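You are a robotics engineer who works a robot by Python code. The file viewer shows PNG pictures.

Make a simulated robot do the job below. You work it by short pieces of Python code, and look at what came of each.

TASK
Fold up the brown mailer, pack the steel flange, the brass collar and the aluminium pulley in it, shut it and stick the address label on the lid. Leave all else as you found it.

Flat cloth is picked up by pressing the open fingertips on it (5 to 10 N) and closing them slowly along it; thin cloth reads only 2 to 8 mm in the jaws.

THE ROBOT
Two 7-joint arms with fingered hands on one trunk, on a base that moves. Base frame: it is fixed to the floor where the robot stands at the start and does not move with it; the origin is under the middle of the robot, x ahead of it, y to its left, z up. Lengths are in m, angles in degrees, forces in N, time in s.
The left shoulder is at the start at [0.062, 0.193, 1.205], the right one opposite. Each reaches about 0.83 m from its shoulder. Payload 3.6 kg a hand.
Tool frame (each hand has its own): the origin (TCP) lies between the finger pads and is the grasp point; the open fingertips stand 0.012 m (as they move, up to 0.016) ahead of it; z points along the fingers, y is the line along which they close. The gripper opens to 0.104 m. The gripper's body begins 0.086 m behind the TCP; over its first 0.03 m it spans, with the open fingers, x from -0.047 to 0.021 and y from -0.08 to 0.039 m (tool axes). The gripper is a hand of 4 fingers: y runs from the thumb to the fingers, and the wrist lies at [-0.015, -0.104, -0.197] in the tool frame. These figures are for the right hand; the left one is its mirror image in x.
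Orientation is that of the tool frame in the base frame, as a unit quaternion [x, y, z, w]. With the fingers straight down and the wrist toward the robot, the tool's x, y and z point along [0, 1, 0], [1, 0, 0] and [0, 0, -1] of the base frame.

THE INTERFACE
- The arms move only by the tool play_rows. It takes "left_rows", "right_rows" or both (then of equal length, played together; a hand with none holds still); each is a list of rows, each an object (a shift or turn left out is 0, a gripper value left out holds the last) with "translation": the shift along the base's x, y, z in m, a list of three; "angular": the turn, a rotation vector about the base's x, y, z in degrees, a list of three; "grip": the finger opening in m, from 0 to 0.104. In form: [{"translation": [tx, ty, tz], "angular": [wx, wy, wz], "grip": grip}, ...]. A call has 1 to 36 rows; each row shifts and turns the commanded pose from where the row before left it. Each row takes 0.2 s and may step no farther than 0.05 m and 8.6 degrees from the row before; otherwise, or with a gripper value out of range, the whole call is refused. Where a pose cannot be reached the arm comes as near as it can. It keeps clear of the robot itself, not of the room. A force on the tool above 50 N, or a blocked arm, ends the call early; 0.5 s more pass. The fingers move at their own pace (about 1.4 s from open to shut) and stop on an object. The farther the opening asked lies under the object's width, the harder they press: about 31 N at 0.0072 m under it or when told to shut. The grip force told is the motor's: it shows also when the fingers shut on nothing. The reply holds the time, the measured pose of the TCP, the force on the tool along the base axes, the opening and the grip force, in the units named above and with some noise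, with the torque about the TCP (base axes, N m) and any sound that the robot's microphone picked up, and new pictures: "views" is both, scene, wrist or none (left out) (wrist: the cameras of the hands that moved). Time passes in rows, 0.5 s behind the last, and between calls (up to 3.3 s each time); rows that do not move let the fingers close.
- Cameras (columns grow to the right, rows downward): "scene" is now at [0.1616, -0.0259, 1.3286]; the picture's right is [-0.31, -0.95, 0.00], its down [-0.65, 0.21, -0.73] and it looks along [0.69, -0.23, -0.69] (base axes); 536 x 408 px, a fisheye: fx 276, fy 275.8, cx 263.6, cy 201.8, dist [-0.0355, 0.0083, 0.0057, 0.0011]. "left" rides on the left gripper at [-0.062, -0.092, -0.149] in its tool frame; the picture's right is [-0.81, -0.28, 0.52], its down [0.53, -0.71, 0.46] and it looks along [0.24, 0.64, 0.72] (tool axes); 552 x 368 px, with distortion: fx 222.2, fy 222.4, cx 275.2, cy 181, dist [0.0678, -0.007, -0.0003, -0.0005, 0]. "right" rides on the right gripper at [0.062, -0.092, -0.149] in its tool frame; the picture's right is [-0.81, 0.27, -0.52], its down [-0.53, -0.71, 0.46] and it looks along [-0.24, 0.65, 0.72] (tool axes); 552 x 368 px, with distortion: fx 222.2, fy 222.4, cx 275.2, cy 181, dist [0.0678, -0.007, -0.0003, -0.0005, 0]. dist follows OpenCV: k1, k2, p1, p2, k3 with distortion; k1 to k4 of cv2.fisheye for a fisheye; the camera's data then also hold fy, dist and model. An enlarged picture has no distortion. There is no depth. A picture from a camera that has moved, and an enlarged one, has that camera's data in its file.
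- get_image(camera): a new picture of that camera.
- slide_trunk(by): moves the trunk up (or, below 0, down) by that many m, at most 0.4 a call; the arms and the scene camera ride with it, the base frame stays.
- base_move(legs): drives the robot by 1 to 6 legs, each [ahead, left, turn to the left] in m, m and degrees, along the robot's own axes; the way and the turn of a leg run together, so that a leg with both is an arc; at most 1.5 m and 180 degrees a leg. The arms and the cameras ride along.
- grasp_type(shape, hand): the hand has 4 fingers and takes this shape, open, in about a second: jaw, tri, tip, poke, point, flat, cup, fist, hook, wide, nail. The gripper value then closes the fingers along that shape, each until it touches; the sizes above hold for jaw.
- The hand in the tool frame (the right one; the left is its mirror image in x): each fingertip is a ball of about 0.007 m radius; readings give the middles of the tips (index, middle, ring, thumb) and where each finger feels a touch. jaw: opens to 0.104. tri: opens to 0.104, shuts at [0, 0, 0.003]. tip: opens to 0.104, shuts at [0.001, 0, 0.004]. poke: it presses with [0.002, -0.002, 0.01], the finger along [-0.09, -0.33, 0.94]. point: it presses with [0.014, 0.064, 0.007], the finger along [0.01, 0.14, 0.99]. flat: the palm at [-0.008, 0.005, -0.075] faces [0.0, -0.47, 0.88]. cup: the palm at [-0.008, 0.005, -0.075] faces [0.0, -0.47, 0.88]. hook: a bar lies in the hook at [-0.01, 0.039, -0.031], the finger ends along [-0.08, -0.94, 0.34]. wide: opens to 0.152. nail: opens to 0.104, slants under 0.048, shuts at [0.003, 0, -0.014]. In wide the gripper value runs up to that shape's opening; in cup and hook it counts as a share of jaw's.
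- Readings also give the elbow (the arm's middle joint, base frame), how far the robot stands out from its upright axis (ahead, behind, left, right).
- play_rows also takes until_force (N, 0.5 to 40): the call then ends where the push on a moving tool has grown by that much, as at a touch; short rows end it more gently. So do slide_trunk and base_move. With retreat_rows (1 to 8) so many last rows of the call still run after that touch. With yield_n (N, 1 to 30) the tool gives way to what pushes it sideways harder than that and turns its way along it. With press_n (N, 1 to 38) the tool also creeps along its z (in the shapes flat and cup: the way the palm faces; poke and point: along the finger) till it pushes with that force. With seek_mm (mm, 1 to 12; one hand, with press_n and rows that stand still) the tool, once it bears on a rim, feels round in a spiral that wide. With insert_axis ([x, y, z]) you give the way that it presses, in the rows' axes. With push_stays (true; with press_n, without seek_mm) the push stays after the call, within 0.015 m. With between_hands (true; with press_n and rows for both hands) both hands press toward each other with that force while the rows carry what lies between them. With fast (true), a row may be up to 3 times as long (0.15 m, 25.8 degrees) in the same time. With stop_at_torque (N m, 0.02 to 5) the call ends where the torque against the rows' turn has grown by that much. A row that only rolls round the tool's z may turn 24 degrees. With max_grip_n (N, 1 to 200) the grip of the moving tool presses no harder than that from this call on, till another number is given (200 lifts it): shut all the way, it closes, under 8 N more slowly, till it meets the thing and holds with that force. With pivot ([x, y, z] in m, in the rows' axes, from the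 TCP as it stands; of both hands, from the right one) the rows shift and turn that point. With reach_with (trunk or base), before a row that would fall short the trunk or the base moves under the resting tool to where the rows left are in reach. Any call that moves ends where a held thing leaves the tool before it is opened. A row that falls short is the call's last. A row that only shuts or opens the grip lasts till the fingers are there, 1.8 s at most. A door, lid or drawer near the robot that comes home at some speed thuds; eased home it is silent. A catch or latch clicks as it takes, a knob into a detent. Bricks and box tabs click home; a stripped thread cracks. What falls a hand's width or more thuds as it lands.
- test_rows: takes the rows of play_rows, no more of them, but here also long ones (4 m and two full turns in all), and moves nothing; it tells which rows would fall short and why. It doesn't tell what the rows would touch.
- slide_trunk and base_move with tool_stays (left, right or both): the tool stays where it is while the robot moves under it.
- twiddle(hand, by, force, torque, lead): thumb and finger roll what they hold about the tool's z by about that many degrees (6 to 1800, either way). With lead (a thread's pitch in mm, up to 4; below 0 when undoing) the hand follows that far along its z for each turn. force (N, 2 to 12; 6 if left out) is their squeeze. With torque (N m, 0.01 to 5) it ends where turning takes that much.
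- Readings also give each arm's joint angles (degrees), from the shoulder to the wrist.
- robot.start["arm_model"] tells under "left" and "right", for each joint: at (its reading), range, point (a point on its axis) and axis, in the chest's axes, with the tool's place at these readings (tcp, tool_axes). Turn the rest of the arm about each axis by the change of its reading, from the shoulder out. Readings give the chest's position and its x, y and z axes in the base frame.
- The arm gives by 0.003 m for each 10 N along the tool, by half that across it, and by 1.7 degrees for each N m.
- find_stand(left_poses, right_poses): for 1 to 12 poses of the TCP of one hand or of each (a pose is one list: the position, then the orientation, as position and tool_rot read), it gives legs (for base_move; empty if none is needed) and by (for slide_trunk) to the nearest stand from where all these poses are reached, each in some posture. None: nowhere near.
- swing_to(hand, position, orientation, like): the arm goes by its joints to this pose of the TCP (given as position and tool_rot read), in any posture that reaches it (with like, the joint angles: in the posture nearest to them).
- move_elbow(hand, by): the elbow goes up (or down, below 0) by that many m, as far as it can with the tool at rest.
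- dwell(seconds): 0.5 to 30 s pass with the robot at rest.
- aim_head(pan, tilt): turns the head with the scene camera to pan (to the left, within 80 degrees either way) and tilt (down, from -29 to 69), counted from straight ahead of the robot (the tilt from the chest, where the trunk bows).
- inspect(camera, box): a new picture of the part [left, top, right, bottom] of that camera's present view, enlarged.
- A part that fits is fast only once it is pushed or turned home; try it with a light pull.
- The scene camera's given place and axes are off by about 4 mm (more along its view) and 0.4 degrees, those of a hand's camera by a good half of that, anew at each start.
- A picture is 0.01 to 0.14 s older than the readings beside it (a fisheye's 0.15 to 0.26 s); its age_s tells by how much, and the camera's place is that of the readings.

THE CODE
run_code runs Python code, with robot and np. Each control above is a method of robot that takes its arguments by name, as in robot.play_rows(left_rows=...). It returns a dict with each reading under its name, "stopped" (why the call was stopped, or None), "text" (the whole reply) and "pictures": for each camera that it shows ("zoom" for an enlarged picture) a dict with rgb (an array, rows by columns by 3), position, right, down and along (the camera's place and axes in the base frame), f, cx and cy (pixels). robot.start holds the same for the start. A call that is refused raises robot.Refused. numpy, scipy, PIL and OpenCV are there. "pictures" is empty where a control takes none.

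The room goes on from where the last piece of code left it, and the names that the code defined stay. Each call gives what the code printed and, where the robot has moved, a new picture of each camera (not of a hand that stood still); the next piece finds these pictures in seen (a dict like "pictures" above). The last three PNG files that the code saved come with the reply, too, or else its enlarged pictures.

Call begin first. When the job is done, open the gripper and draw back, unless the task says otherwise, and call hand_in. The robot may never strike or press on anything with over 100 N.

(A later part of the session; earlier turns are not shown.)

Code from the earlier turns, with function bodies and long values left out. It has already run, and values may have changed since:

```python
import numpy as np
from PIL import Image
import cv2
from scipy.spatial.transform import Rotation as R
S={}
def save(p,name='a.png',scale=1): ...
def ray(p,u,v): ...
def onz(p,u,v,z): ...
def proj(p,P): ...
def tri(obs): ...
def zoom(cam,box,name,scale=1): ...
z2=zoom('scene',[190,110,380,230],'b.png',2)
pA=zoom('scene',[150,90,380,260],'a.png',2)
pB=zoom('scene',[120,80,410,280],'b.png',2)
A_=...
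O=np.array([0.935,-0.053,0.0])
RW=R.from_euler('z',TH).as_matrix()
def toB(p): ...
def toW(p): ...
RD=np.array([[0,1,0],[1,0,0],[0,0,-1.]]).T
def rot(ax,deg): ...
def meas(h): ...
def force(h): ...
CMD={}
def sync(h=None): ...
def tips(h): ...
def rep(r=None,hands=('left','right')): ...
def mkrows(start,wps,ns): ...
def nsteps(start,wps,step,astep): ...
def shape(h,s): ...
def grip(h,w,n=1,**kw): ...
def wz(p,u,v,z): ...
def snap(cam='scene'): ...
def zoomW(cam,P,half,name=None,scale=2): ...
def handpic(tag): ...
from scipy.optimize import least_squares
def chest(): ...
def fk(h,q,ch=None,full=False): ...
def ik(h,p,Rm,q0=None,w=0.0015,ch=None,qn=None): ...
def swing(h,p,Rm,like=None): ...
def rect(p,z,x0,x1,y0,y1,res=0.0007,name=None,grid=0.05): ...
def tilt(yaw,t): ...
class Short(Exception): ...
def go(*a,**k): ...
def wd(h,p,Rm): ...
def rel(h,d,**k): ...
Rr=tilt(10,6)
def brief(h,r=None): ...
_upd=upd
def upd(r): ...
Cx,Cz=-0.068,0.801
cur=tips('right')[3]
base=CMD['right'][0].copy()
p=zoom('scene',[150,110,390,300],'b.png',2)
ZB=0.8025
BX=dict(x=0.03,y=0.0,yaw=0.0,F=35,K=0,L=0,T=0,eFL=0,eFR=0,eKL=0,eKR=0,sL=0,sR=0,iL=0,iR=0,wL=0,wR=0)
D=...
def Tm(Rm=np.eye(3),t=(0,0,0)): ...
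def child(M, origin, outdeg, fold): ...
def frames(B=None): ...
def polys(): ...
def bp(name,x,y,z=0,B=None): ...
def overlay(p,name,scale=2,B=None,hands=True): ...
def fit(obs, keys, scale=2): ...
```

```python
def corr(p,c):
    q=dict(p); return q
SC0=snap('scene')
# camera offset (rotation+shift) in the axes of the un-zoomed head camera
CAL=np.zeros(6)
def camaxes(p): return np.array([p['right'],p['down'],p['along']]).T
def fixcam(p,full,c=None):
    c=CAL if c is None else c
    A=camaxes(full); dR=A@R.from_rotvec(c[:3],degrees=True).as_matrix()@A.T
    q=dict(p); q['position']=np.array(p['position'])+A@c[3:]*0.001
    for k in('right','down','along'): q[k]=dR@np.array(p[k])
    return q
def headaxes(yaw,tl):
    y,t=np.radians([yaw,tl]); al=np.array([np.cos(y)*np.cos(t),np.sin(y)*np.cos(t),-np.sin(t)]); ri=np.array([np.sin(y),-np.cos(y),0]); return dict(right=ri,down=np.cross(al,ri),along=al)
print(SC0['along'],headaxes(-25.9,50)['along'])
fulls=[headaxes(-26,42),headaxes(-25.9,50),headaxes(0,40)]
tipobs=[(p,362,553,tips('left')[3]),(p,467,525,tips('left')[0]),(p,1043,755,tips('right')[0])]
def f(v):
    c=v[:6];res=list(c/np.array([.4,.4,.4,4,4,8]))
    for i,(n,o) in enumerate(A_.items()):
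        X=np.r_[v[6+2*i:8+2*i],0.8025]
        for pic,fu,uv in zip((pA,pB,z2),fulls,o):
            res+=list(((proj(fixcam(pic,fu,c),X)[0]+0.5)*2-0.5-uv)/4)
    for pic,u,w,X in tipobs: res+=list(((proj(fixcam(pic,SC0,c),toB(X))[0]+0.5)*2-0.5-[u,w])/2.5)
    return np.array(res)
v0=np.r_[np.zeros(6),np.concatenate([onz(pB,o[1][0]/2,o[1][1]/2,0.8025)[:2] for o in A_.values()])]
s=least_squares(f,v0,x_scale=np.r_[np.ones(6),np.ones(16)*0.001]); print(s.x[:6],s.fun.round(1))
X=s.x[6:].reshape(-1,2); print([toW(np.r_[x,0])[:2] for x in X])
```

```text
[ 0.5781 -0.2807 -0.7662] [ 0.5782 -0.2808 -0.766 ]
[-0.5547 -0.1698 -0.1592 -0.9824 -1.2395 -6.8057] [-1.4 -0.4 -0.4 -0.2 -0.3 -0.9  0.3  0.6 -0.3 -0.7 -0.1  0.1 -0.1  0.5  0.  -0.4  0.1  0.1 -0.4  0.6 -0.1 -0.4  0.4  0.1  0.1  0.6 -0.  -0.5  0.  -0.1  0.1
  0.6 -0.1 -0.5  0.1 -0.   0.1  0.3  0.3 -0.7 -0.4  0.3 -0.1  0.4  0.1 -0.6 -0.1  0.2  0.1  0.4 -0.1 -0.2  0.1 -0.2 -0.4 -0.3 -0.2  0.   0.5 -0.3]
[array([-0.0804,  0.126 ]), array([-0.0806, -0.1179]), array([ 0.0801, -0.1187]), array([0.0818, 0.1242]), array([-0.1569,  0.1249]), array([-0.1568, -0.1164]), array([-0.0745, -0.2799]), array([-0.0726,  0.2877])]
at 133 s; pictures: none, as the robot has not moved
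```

```python
sync('left')
rel('left',[0,0,0.04],quiet=True)
grip('left',0.104)
RL=rot('z',-70)@RD
go(left=([0.03,0.02,0.83],RL),quiet=True)
rel('left',[0,0,-0.03],step=0.002,until_force=3)
rel('left',[0,0,0],hold=4,press_n=10)
pL=CMD['left'][0].copy()
go(left=(pL+[-0.12,0.035,0],rot('z',-72)@RD),step=0.008,press_n=10,hold=2)
go(right=([-0.14,-0.30,0.90],tilt(40,0)),quiet=True)
p=zoom('scene',[110,110,390,340],'b.png',2)
```

```text
resync left [ 0.      0.0017 -0.0037]
STOPPED: stopped in row 9 (left hand): the force on the tool changed by as much as was asked; the commanded pose now lies on the row's line, as far along as the tool got
  | left_touch: [-, [0.0095, 0.0618, 0.011], -, -]
  | stopped in row 9 (left hand): the force on the tool changed by as much as was asked; the commanded pose now lies on the row's line, as far along as the tool got
left p [0.0293 0.0199 0.8156] err [0. 0. 0.] 0.0° F [0.  0.  1.6] w 0.0986 0.1 q [ 66  10 -32  68  55 -74 -47]
  | left_mean force: [-0.27, 1.84, 6.83]
  | left_touch: [-, [0.009, 0.0618, 0.0104], -, [0.0003, -0.06, 0.0089]]
  | right_mean force: [0.13, -0.14, -0.09]
left p [0.0283 0.0198 0.8132] err [0. 0. 0.] 0.0° F [-0.8  1.8  9.7] w 0.0989 0.0 q [ 65  10 -32  68  56 -73 -48]
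  | left_mean force: [2.76, -1.16, 8.82]
  | left_touch: [-, [0.0098, 0.064, 0.0105], -, [-0.0058, -0.0616, 0.0079]]
  | right_mean force: [-0.18, 0.28, 0.04]
left p [-0.0891  0.0568  0.8144] err [0. 0. 0.] 0.0° F [ 2.4 -0.8  8.3] w 0.0935 0.0 q [ 47  24 -31 102  55 -79 -37]
at 150 s; pictures: scene, right, left, b.png
```

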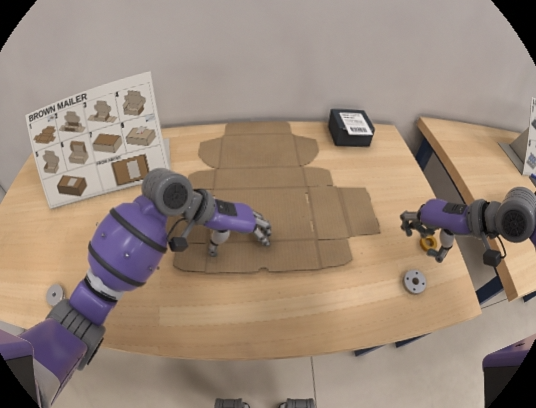

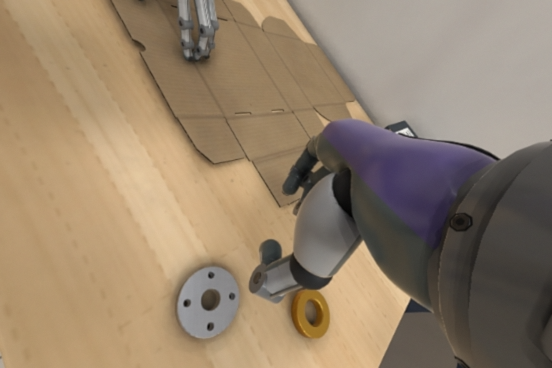

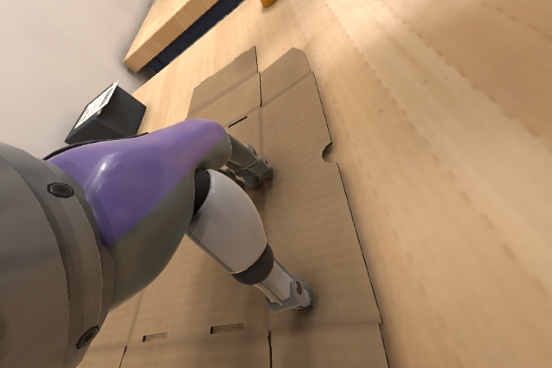

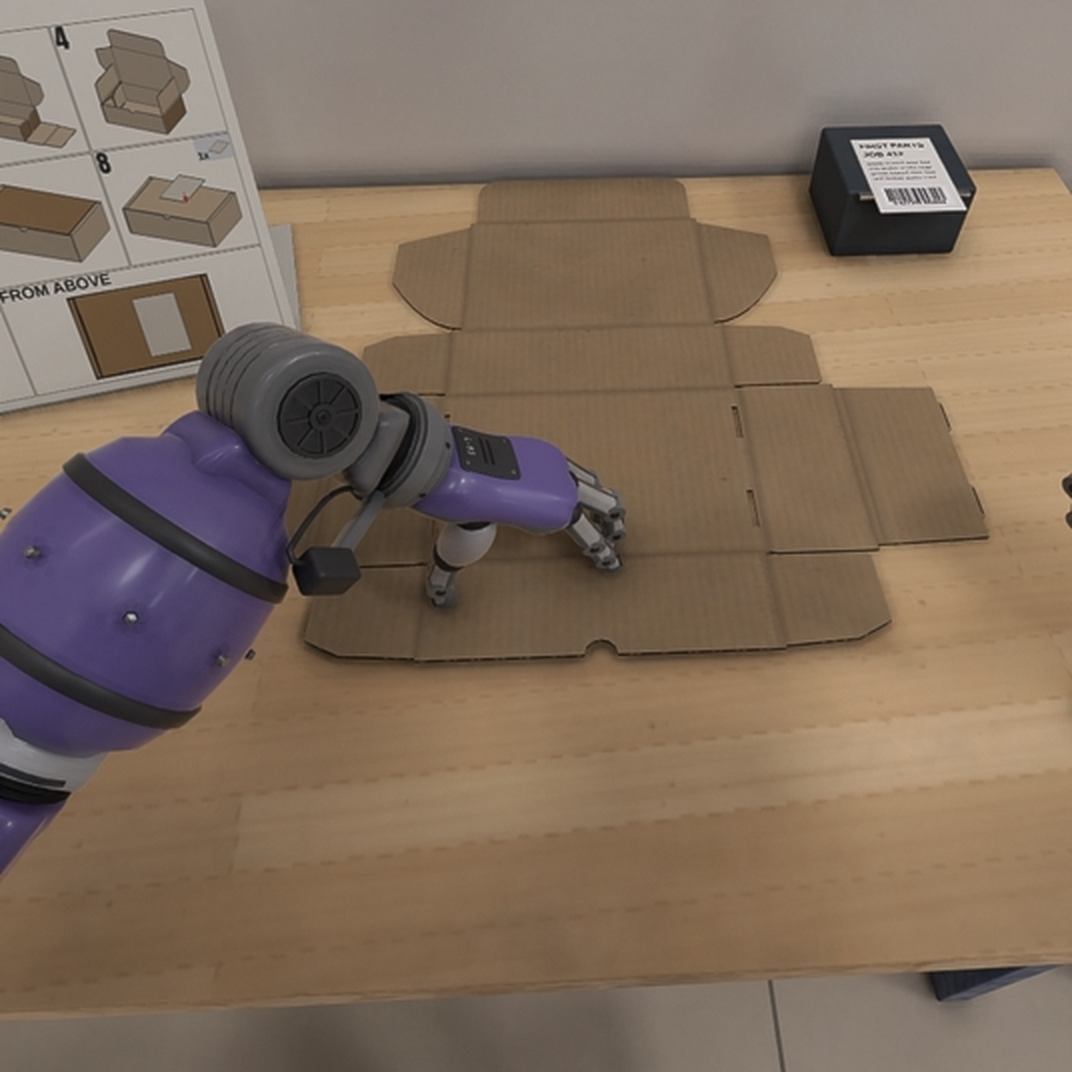

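```python
CAL=s.x[:6].copy(); CAL[5]*=0.5; 
def f2(v): return f(np.r_[v[:5],-3.5,v[5:]])
s2=least_squares(f2,np.r_[s.x[:5],s.x[6:]],x_scale=np.r_[np.ones(5),np.ones(16)*0.001]); CAL=np.r_[s2.x[:5],-3.5]; print(CAL)
HEAD={'ax':SC0}
def scene(box,name=None,scale=2):
    full=snap('scene'); p=robot.inspect(camera='scene',box=[int(b) for b in box])['pictures']['zoom']
    p=fixcam(p,full)
    if name: save(p,name,scale)
    return p
rel('left',[0,0,0.07],quiet=True)
shape('left','wide')
grip('left',0.14); print(S['left_fingertips'])
RL=rot('z',-75)@RD
go(left=([0.035,0.0,0.84],RL),quiet=True)
rel('left',[0,0,-0.05],step=0.003,until_force=3)
rel('left',[0,0,0],hold=5,press_n=8)
p1=scene([110,110,390,340])
rel('left',[-0.02,0.005,0],step=0.004,press_n=8,hold=2); print(S['left_fingertips'])
p2=scene([110,110,390,340])
Image.fromarray(np.hstack([p1['rgb'],p2['rgb']])).save('a.png')
z=zoomW('left',meas('left')[0],130,'b.png',1.5)
```

```text
[-0.5212 -0.1438 -0.1707 -0.6299 -0.5778 -3.5   ]
resync left [-0.0014 -0.001  -0.0058]
left wide [[-0.0063, 0.0821, -0.0138], [0.0121, 0.0805, -0.0113], [0.0287, 0.0803, -0.0149], [0.0003, -0.0832, -0.0144]] None
[[-0.0059, 0.0765, -0.0089], [0.0104, 0.0761, -0.0084], [0.0269, 0.0779, -0.0119], [-0.0001, -0.0769, -0.0093]]
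STOPPED: stopped in row 16 (left hand): the force on the tool changed by as much as was asked; the commanded pose now lies on the row's line, as far along as the tool got
  | left_touch: [-, [0.0099, 0.0807, -0.0004], -, -]
  | stopped in row 16 (left hand): the force on the tool changed by as much as was asked; the commanded pose now lies on the row's line, as far along as the tool got
left p [0.0334 0.0007 0.8019] err [0. 0. 0.] 0.0° F [0.4 0.4 1.6] w 0.1398 0.0 q [ 69   7 -35  60  58 -72 -54]
  | left_mean force: [0.17, 1.28, 6.08]
  | left_touch: [-, [0.0092, 0.0809, -0.0005], -, [0.0007, -0.079, -0.0027]]
  | right_mean force: [-0.03, 0.07, -0.15]
left p [0.0339 0.0003 0.8005] err [0. 0. 0.] 0.0° F [-1.3  0.5  8.9] w 0.1406 0.0 q [ 69   7 -34  60  58 -72 -55]
  | left_mean force: [2.95, -1.75, 9.05]
  | left_touch: [-, [0.009, 0.0803, -0.0013], -, [0.0029, -0.0748, -0.0013]]
  | right_mean force: [0.11, 0.08, -0.35]
left p [0.0152 0.0052 0.8018] err [0. 0. 0.] 0.0° F [ 2.6 -0.7  8.5] w 0.1379 1.3 q [ 65  10 -35  67  57 -73 -51]
[[-0.0043, 0.0751, -0.008], [0.012, 0.0777, -0.0083], [0.0276, 0.0788, -0.0116], [0.0029, -0.0754, -0.0069]]
at 164 s; pictures: scene, left, a.png, b.png
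```

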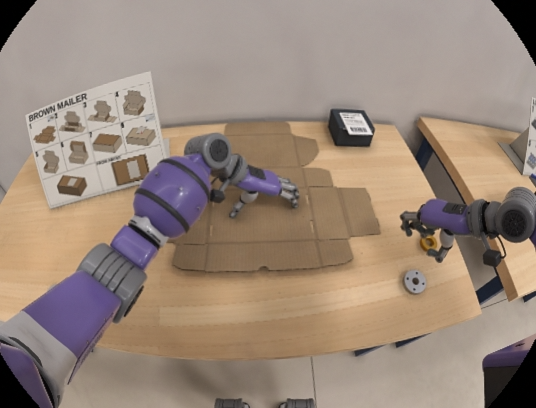

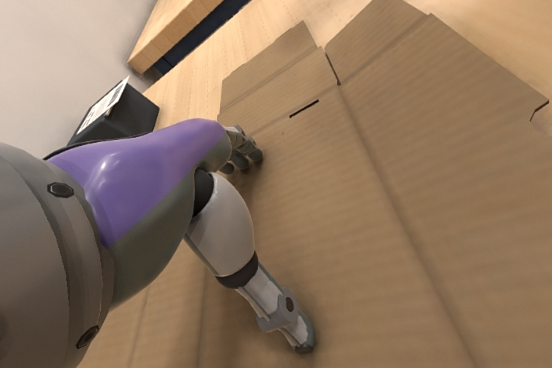

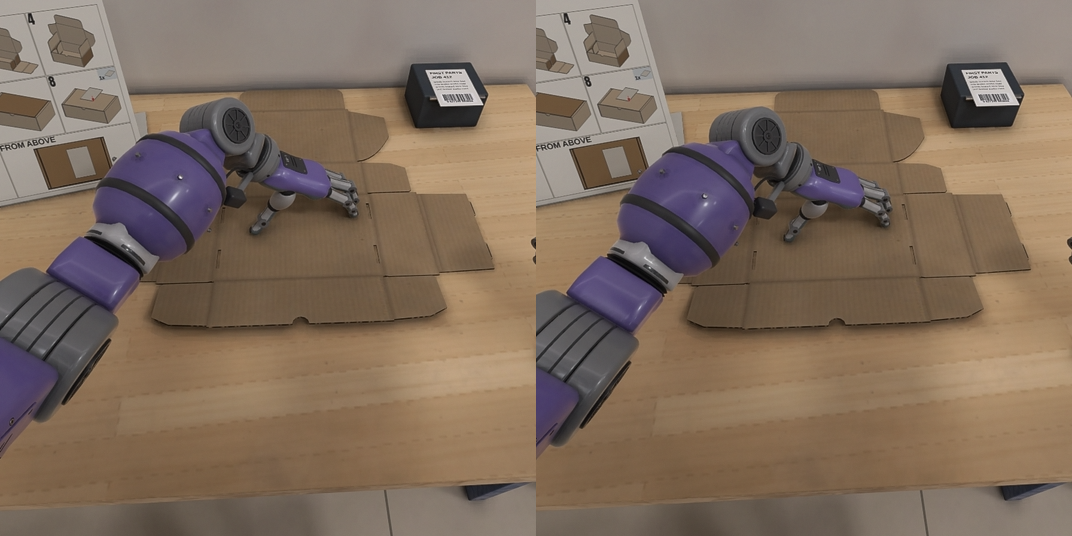

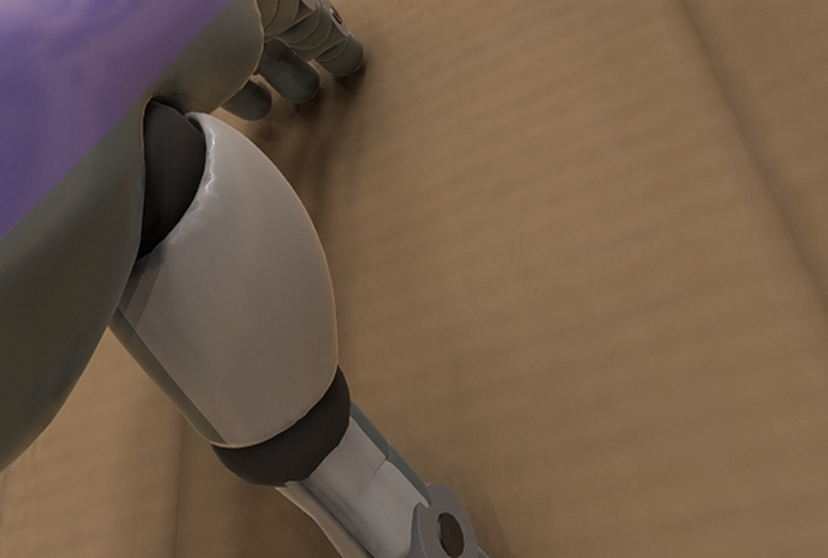

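```python
rel('left',[0,0,0.06],quiet=True)
shape('left','jaw')
THL=np.array(S['left_fingertips'][3])
RL=tilt(-50,9)
go(left=(np.array([0.06,0.01,0.83])-RL@THL,RL),quiet=True)
rel('left',[0,0,-0.04],step=0.003,until_force=3)
rel('left',[0,0,0],hold=5,press_n=6)
p1=scene([110,110,390,340])
rel('left',[-0.03,0.008,0],step=0.004,press_n=6,hold=2); print(S['left_fingertips'])
p2=scene([110,110,390,340])
Image.fromarray(np.hstack([p1['rgb'],p2['rgb']])).save('a.png')
```

```text
resync left [-0.0017  0.0025 -0.0053]
left jaw [[-0.0057, 0.0582, 0.0025], [0.0113, 0.0593, 0.0043], [0.0265, 0.0639, -0.0018], [0.0003, -0.0599, 0.002]] None
STOPPED: stopped in row 9 (left hand): the force on the tool changed by as much as was asked; the commanded pose now lies on the row's line, as far along as the tool got
  | left_touch: [-, -, -, [-0.0002, -0.061, 0.0082]]
  | stopped in row 9 (left hand): the force on the tool changed by as much as was asked; the commanded pose now lies on the row's line, as far along as the tool got
left p [ 0.0974 -0.0374  0.8201] err [0. 0. 0.] 0.0° F [ 0.5 -0.5  0.7] w 0.0989 0.1 q [ 69   1 -31  56  45 -55 -33]
  | left_mean force: [0.09, -0.1, 5.06]
  | left_touch: [-, -, -, [-0.0029, -0.0663, 0.0064]]
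  | right_mean force: [0.1, -0.04, 0.29]
left p [ 0.0975 -0.0362  0.8184] err [0. 0. 0.] 0.0° F [-0.6 -0.1  5.1] w 0.0978 0.1 q [ 70   1 -31  55  45 -55 -33]
  | left_mean force: [2.09, -1.56, 6.45]
  | left_touch: [-, -, -, [-0.006, -0.0603, 0.0093]]
  | right_mean force: [0.21, -0.19, -0.08]
left p [ 0.0691 -0.0305  0.8214] err [0. 0. 0.] 0.0° F [ 2.2 -0.7  5.7] w 0.0939 0.0 q [ 64   4 -31  68  42 -59 -28]
[[-0.0057, 0.0582, 0.0025], [0.0113, 0.0593, 0.0043], [0.0264, 0.0587, -0.0004], [-0.002, -0.0541, 0.0012]]
at 176 s; pictures: scene, left, a.png
```

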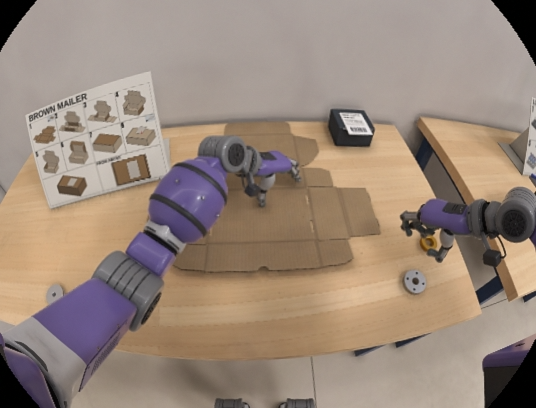

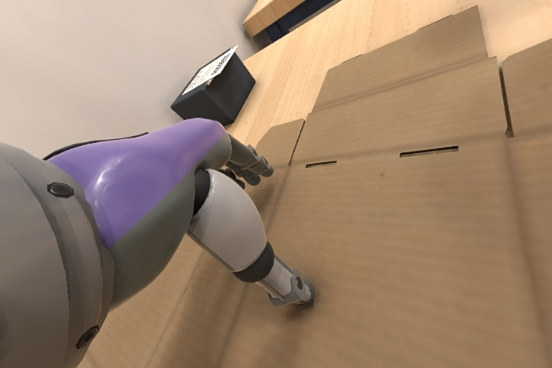

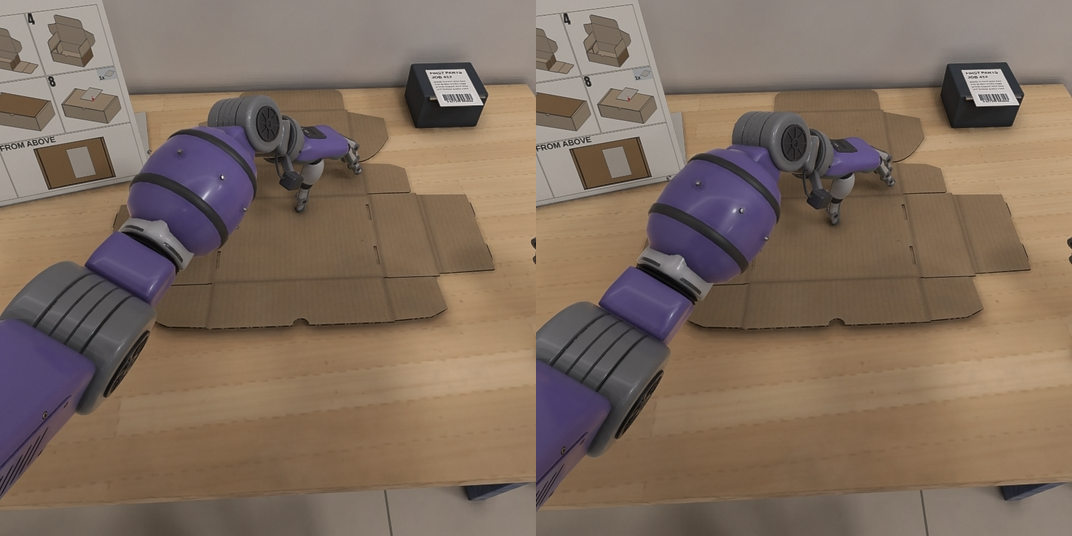

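```python
def hold(h,xy,Rm,N=20,z0=0.835):
    go(**{h:([xy[0],xy[1],z0],Rm)},quiet=True)
    _=rel(h,[0,0,-0.045],step=0.003,until_force=3,quiet=True)
    r=rel(h,[0,0,0],hold=6,press_n=N,push_stays=True,quiet=True); brief(h)
def lift(h,dz=0.05):
    sync(h); rel(h,[0,0,dz],quiet=True,step=0.02); 
    upd(robot.play_rows(**{h+'_rows':[{'translation':[0,0,0]}]})); sync(h)
lift('left',0.03)
RL=rot('z',-75)@RD
hold('left',(0.045,0.05),RL)
p=scene([150,110,390,300],'b.png')
overlay(p,'a.png')
```

```text
resync left [-0.0016  0.0019 -0.005 ]
STOPPED: stopped in row 9 (left hand): the force on the tool changed by as much as was asked; the commanded pose now lies on the row's line, as far along as the tool got
  | left_touch: [-, [0.0082, 0.0617, 0.0118], -, -]
  | stopped in row 9 (left hand): the force on the tool changed by as much as was asked; the commanded pose now lies on the row's line, as far along as the tool got
left p [0.0446 0.0484 0.8153] err [0. 0. 0.] 0.0° F [ 0.5 -1.1  1.3] w 0.0988 0.1 q [ 71  13 -35  59  64 -74 -57]
left tips [[0.0576, -0.01, 0.8116], [0.0331, 0.1048, 0.8091]] F [-3.5  2.6 16.4] touch [None, [0.0082, 0.0603, 0.0111], None, [0.0001, -0.0596, 0.0069]]
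at 184 s; pictures: scene, left, b.png, a.png
```

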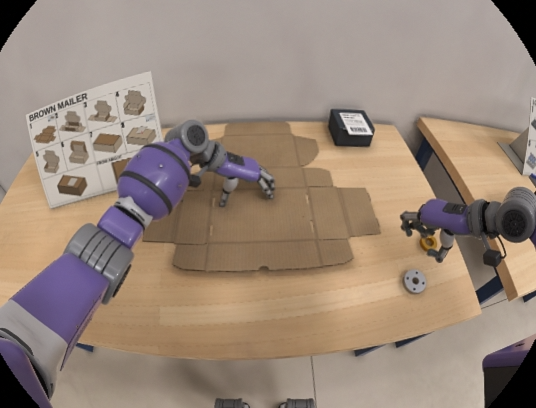

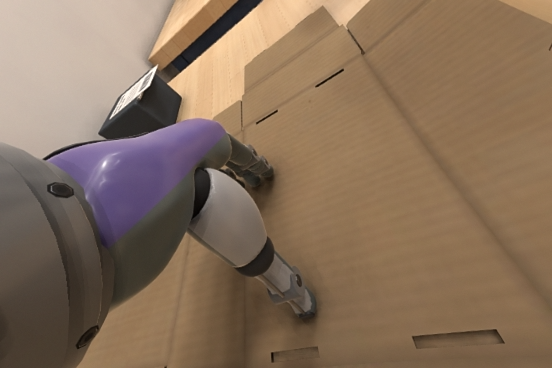

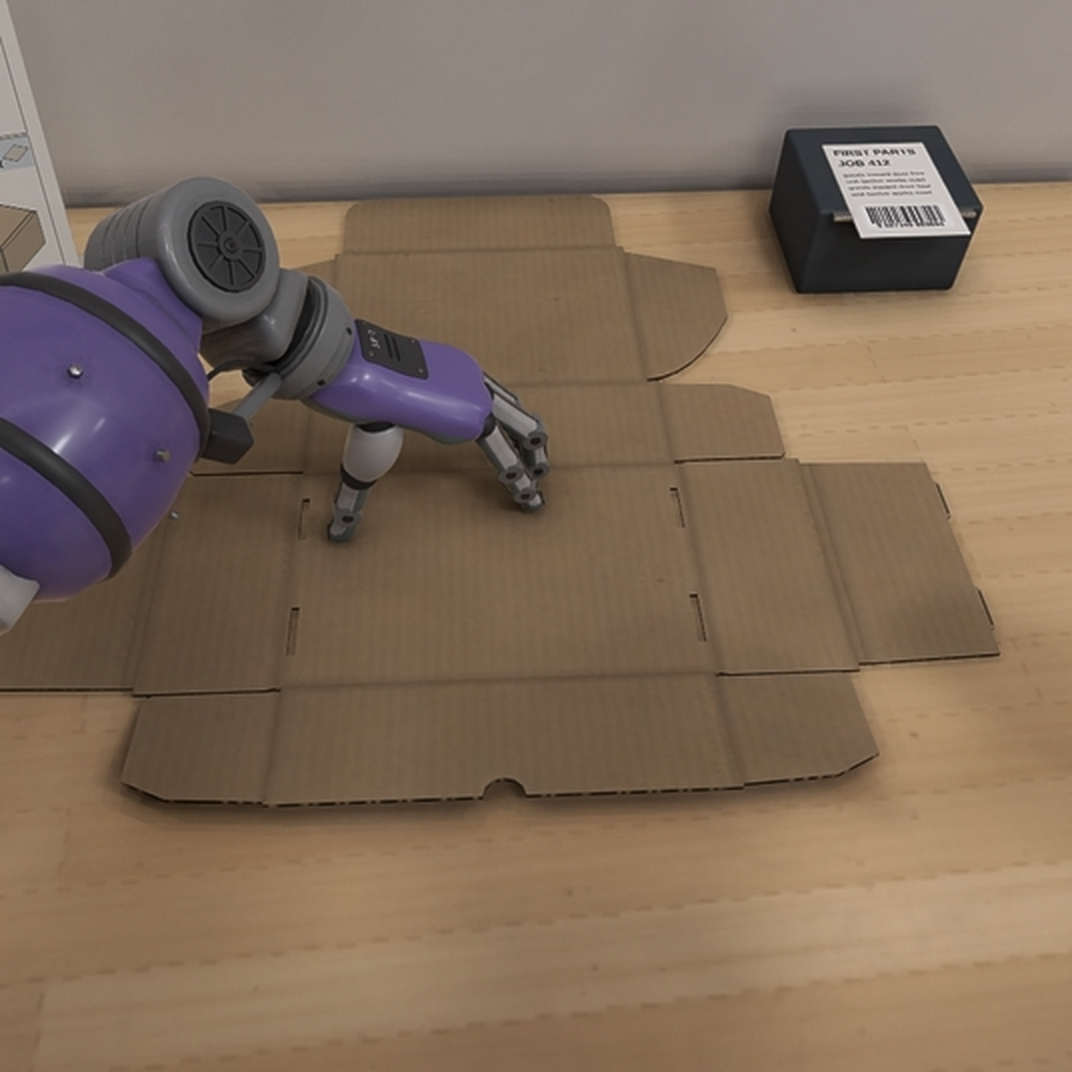

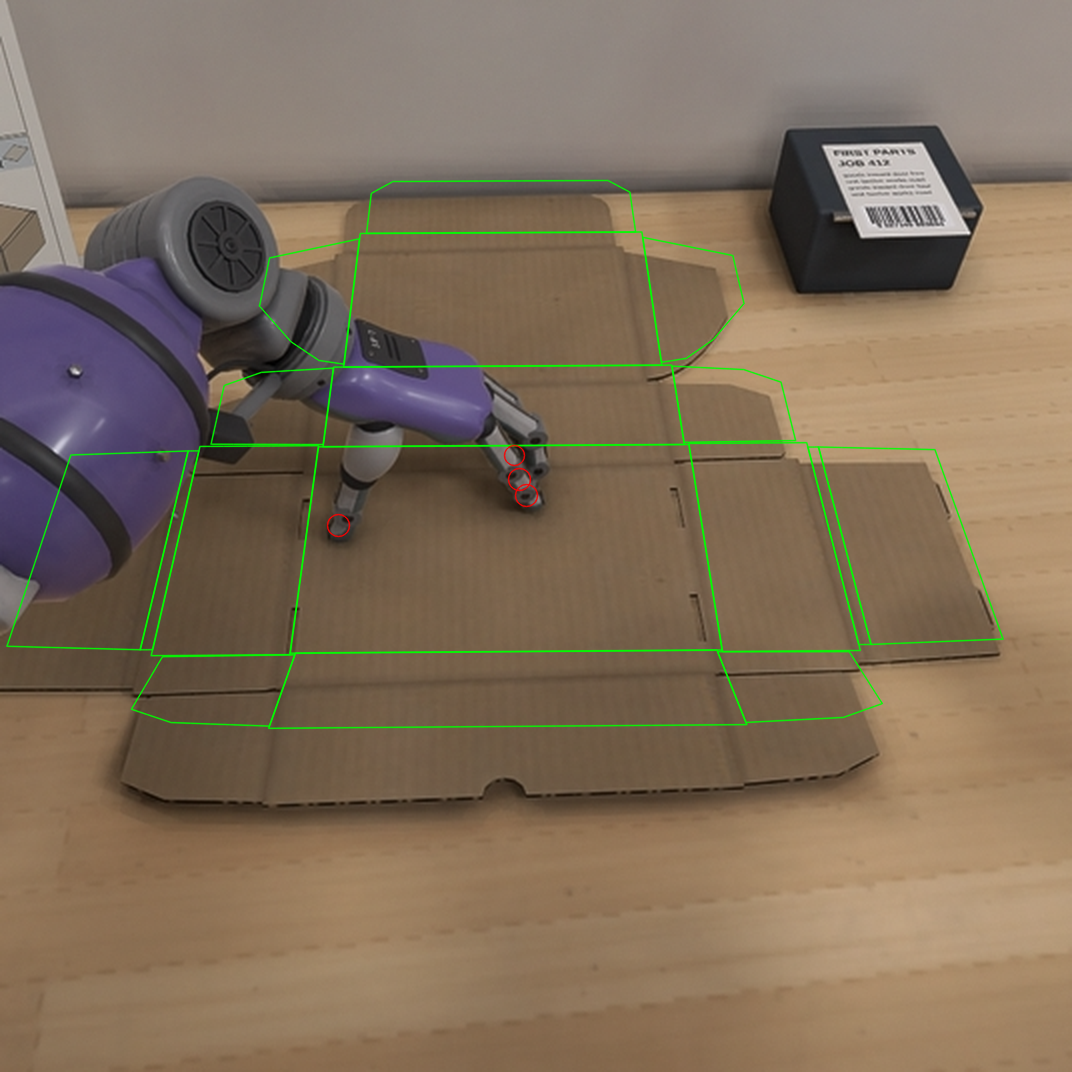

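```python
fit([(p,718,674,'base',-0.08,-0.122),(p,277,690,'base',-0.08,0.122),(p,680,462,'base',0.08,-0.122),(p,999,654,'iR',0.076,-0.074),(p,745,788,'F',0.078,0.119),(p,264,804,'F',0.078,-0.119),(p,622,247,'L',0.156,-0.112),(p,335,255,'L',0.156,0.112)],['x','y','yaw','F'])
def wb(**k): B=dict(BX);B.update(k);return B
grip('right',0.044); TH_=np.array(S['right_fingertips'][3]); print(TH_)
def tp(T,Rm,tip=None,g=None):
    w=(np.array(T,float)-Rm@(TH_ if tip is None else tip),Rm)
    return w if g is None else w+(g,)
Rr=tilt(10,8)
E=bp('F',0.078,0.07); print(E)
go(right=[tp([E[0]-0.03,E[1],0.87],Rr),tp([E[0]-0.02,E[1],0.82],Rr)],quiet=True)
rel('right',[0,0,-0.016],step=0.002,until_force=2,quiet=True); rel('right',[0,0,0.001],quiet=True)
zt=tips('right')[3][2]; print(zt)
go(right=tp([E[0]+0.010,E[1],zt],Rr),step=0.004,hold=2,quiet=True); brief('right')
z=zoomW('right',tips('right')[3],100,'b.png',1.5)
```

```text
{'x': 0.0084, 'y': 0.0089, 'yaw': 3.7321, 'F': 13.5366} res [ 1.  1.  1.  1. -3.  1.  2.  1. -1. -1. -0.  1. -0. -2.  1. -3.]
[ 0.0012 -0.0304 -0.0147]
[-0.1426 -0.0711  0.8208]
STOPPED: stopped in row 8 (right hand): the force on the tool changed by as much as was asked; the commanded pose now lies on the row's line, as far along as the tool got
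  | left_still pressing with: 20
  | left_touch: [-, [0.0081, 0.0628, 0.0107], -, [-0.003, -0.0648, 0.0072]]
  | right_touch: [[0.0046, 0.0263, -0.0067], -, -, -]
  | stopped in row 8 (right hand): the force on the tool changed by as much as was asked; the commanded pose now lies on the row's line, as far along as the tool got
right p [-0.1303 -0.0668  0.799 ] err [0. 0. 0.] 0.0° F [-0.2 -0.3  1.1] w 0.044 0.0 q [ 35  33 -51 125  -6 -74  53]
0.8086914876863043
right tips [[-0.0748, -0.0625, 0.8152], [-0.1329, -0.072, 0.8077]] F [-0.3 -0.2 -0.4] touch [None, None, None, [0.0012, -0.0275, -0.0225]]
at 196 s; pictures: scene, right, left, b.png
```

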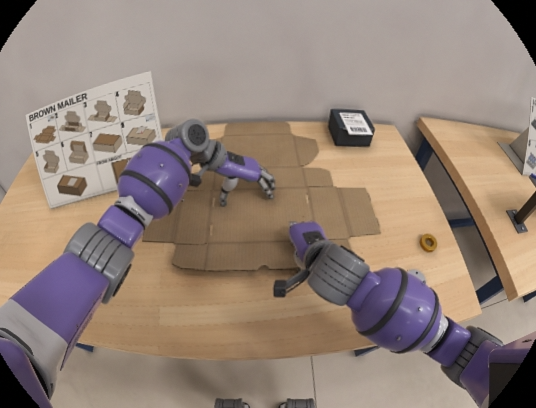

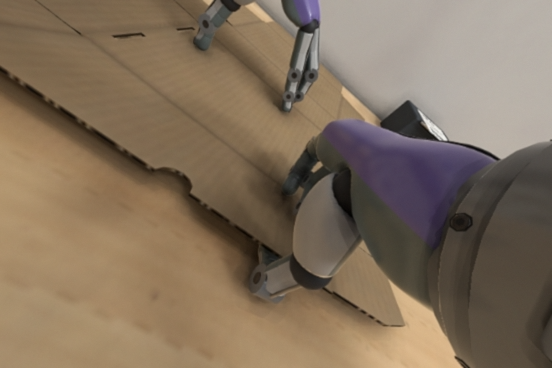

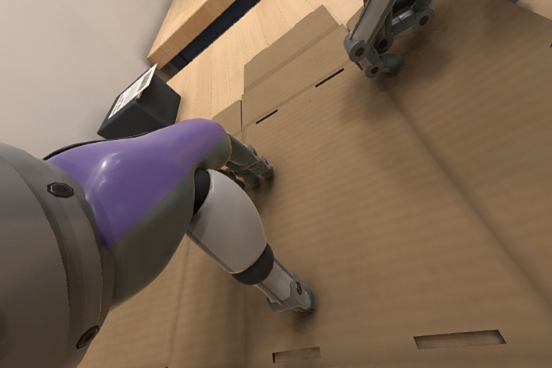

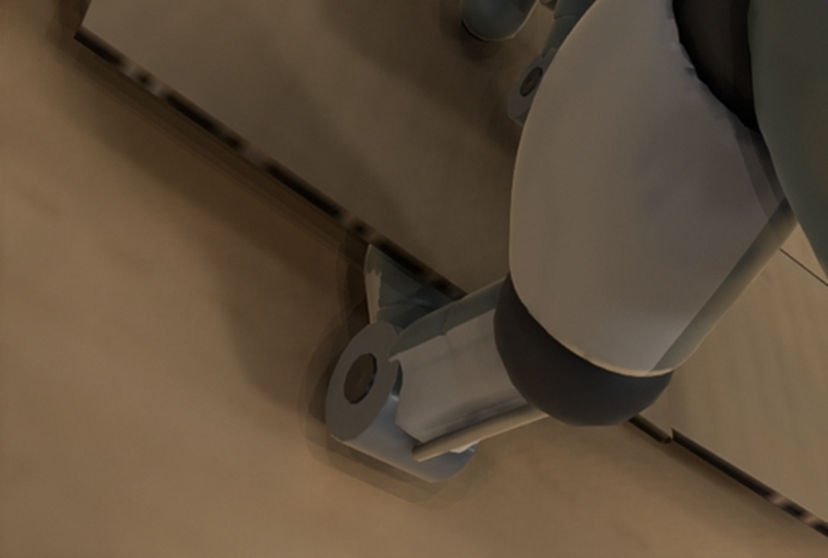

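```python
def Fpose(th,r=0.064,s=0.07): 
    return tp(bp('F',r,s,-0.010,wb(F=th)),tilt(10,np.interp(th,[15,60,110],[8,25,30])))
for a,b in [(15,45),(45,75),(75,90),(90,105)]:
    go(right=[Fpose(t) for t in np.linspace(a,b,7)[1:]],hold=2,quiet=True); print(b); brief('right')
z=zoomW('left',bp('F',0.04,0.07,0,wb(F=100)),150,'b.png',1.5)
for t in (100,95,90,85,80,75):
    go(right=Fpose(t),hold=2,quiet=True); print(t); brief('right')
go(right=tp(bp('F',0.064,0.07,-0.035,wb(F=80)),tilt(10,25)),quiet=True)
p=scene([150,110,390,300],'a.png')
```

```text
45
right tips [[-0.0636, -0.0605, 0.8573], [-0.1184, -0.0687, 0.8389]] F [-1.8 -0.3 -3.4] touch [None, None, None, [0.0005, -0.0257, -0.018]]
75
right tips [[-0.0423, -0.0605, 0.8855], [-0.0948, -0.0696, 0.8607]] F [-3.1 -2.2 -3.6] touch [None, None, None, [0.0001, -0.024, -0.0143]]
90
right tips [[-0.0249, -0.0584, 0.8917], [-0.0775, -0.0664, 0.8652]] F [-3.9 -0.8 -2.3] touch [None, None, None, [-0.0026, -0.0257, -0.0062]]
105
right tips [[-0.0099, -0.0572, 0.8961], [-0.0606, -0.0654, 0.8677]] F [-3.2  0.2  0. ] touch [None, None, None, [-0.003, -0.0248, -0.0064]]
100
right tips [[-0.0139, -0.0584, 0.895], [-0.0648, -0.0667, 0.8669]] F [-2.1  0.4  0.7] touch [None, None, None, [-0.002, -0.0255, -0.0075]]
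95
right tips [[-0.0199, -0.0593, 0.8936], [-0.0711, -0.0676, 0.8661]] F [-1.6 -0.2  0.7] touch [None, None, None, [-0.0013, -0.0243, -0.0064]]
90
right tips [[-0.0253, -0.059, 0.8919], [-0.0767, -0.0673, 0.8647]] F [-0.9  0.3 -0.4] touch [None, None, None, [-0.0026, -0.0244, -0.0066]]
85
right tips [[-0.0298, -0.059, 0.8899], [-0.0812, -0.0669, 0.8638]] F [-0.8 -0.5 -0.3] touch [None, None, None, [-0.0022, -0.0235, -0.0065]]
80
right tips [[-0.0351, -0.0603, 0.8889], [-0.0875, -0.0694, 0.8631]] F [-0.4  0.4 -0.1] touch None
75
right tips [[-0.0408, -0.059, 0.8862], [-0.0933, -0.0682, 0.8607]] F [ 0.1  0.1 -0.4] touch None
at 218 s; pictures: scene, right, b.png, a.png
```

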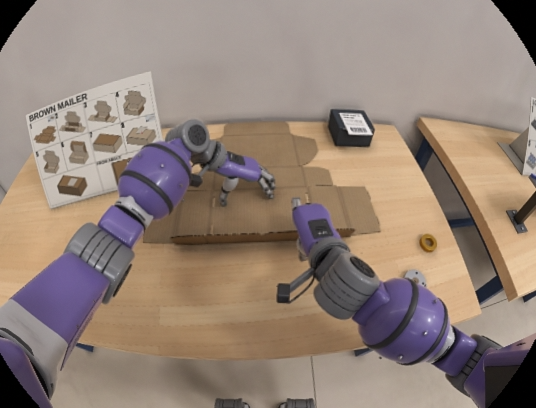

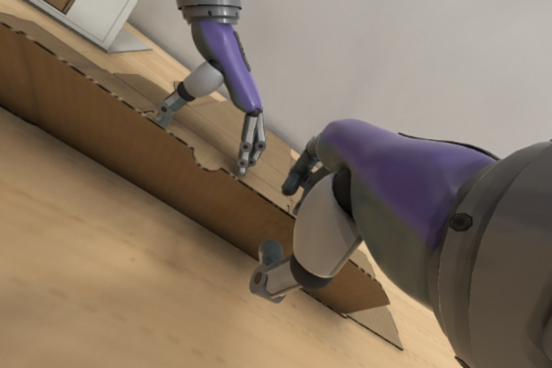

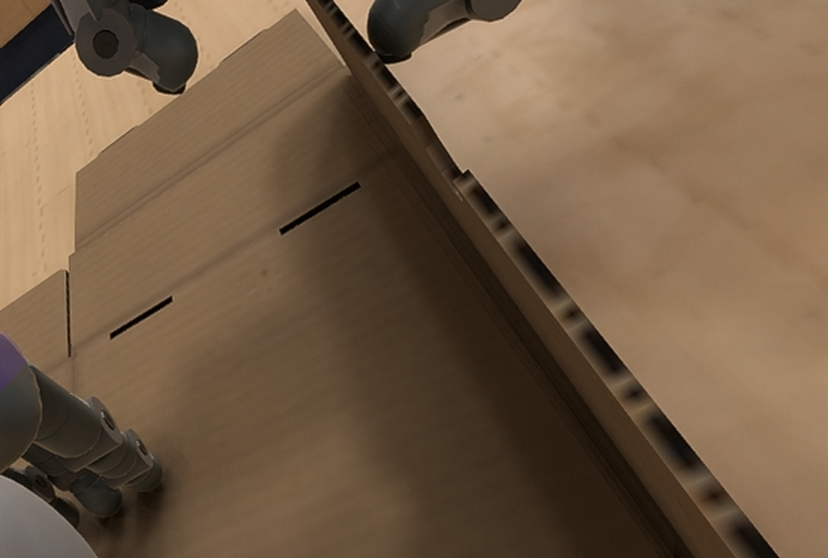

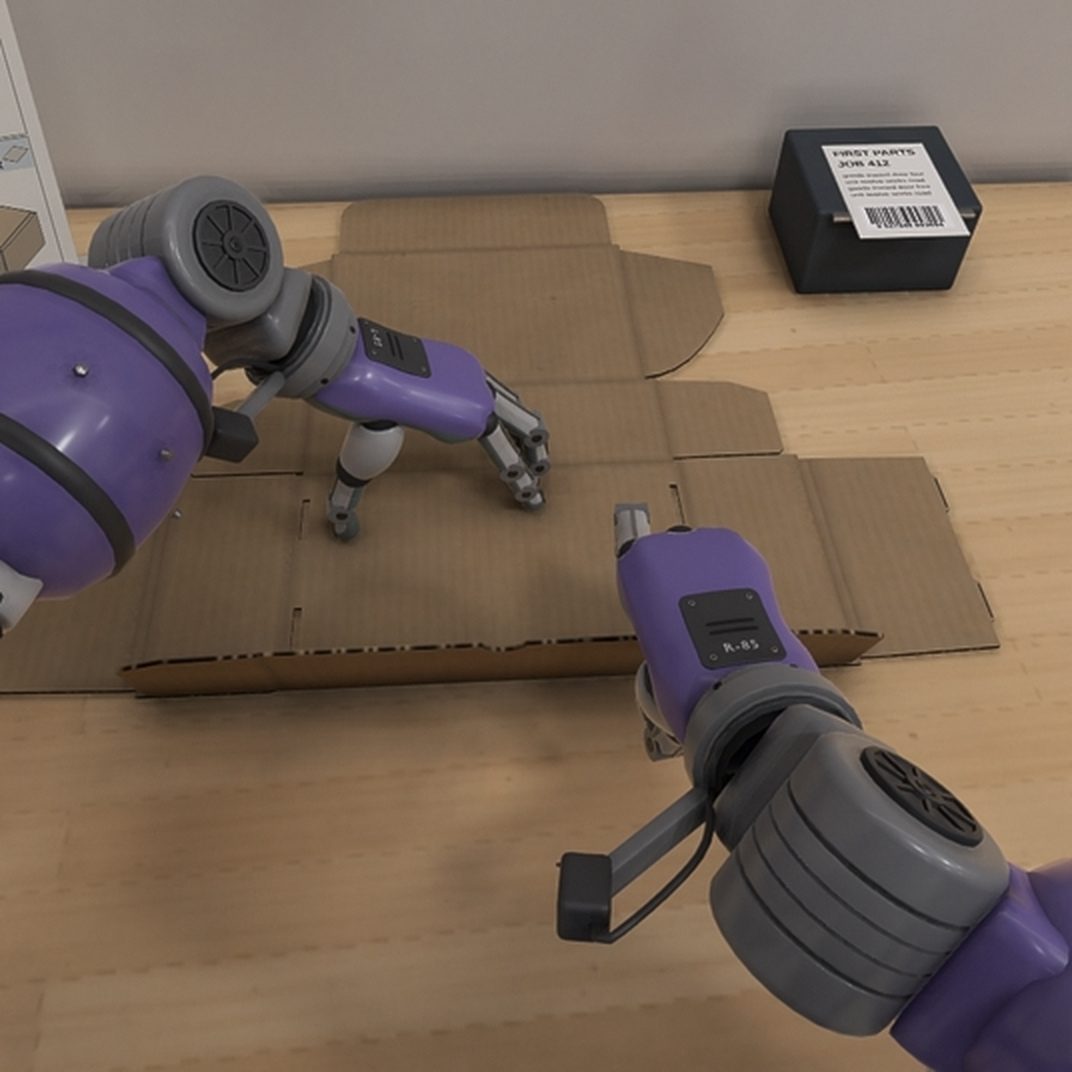

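```python
BX['F']=80
fit([(p,135,696,'sL',0.078,0.081),(p,676,458,'base',0.08,-0.122),(p,999,647,'iR',0.076,-0.074),(p,262,655,'F',0.078,-0.119),(p,121,671,'eFL',0.074,0.059),(p,883,636,'eFR',0.074,-0.059),(p,617,245,'L',0.156,-0.112),(p,331,254,'L',0.156,0.112)],['x','y','yaw','F'])
overlay(p,'a.png')
```

```text
{'x': 0.0109, 'y': 0.0078, 'yaw': 4.4802, 'F': 71.5271} res [ 3.  2.  0.  0.  2. -1. -2. -0. -3.  0. -0. -1.  0. -3.  1. -2.]
at 218 s; pictures: a.png
```

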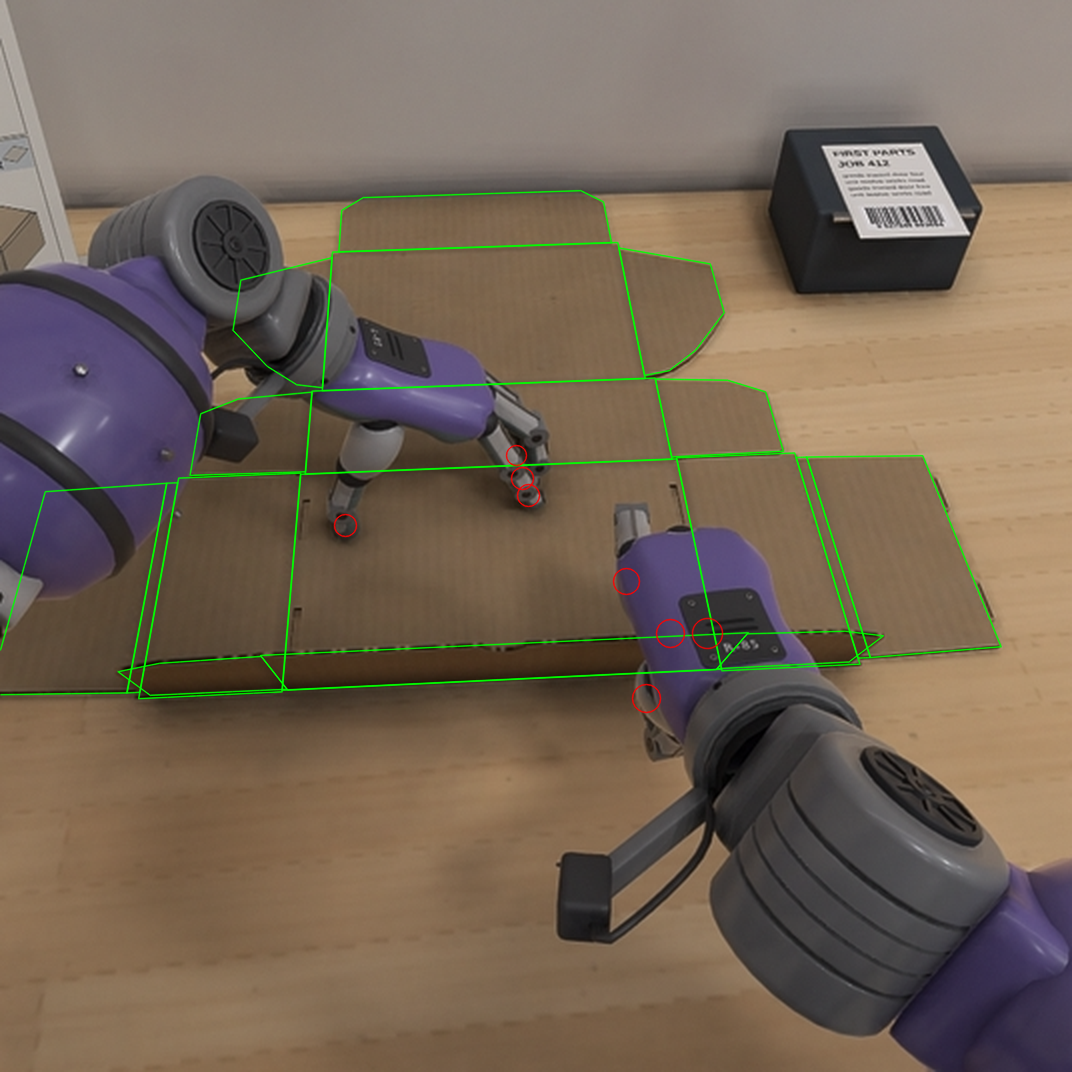

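```python
def edgepic(): return scene([165,205,265,275])
a=edgepic(); upd(robot.dwell(seconds=10)); b=edgepic()
go(right=[Fpose(t) for t in (70,80,90,100,107,114,120)],hold=2,quiet=True); brief('right')
go(right=[Fpose(t) for t in (110,100,90)]+[tp(bp('F',0.064,0.07,-0.035,wb(F=85)),tilt(10,25))],quiet=True)
c=edgepic(); upd(robot.dwell(seconds=5)); d=edgepic()
Image.fromarray(np.vstack([np.hstack([a['rgb'],b['rgb']]),np.hstack([c['rgb'],d['rgb']])])).save('b.png')
p=scene([150,110,390,300]); overlay(p,'a.png',B=wb(F=86))
```

```text
right tips [[0.0106, -0.0597, 0.8919], [-0.0404, -0.0687, 0.8634]] F [-3.7  0.1  0.1] touch [None, None, None, [-0.0023, -0.0236, -0.0076]]
at 246 s; pictures: scene, right, b.png, a.png
```

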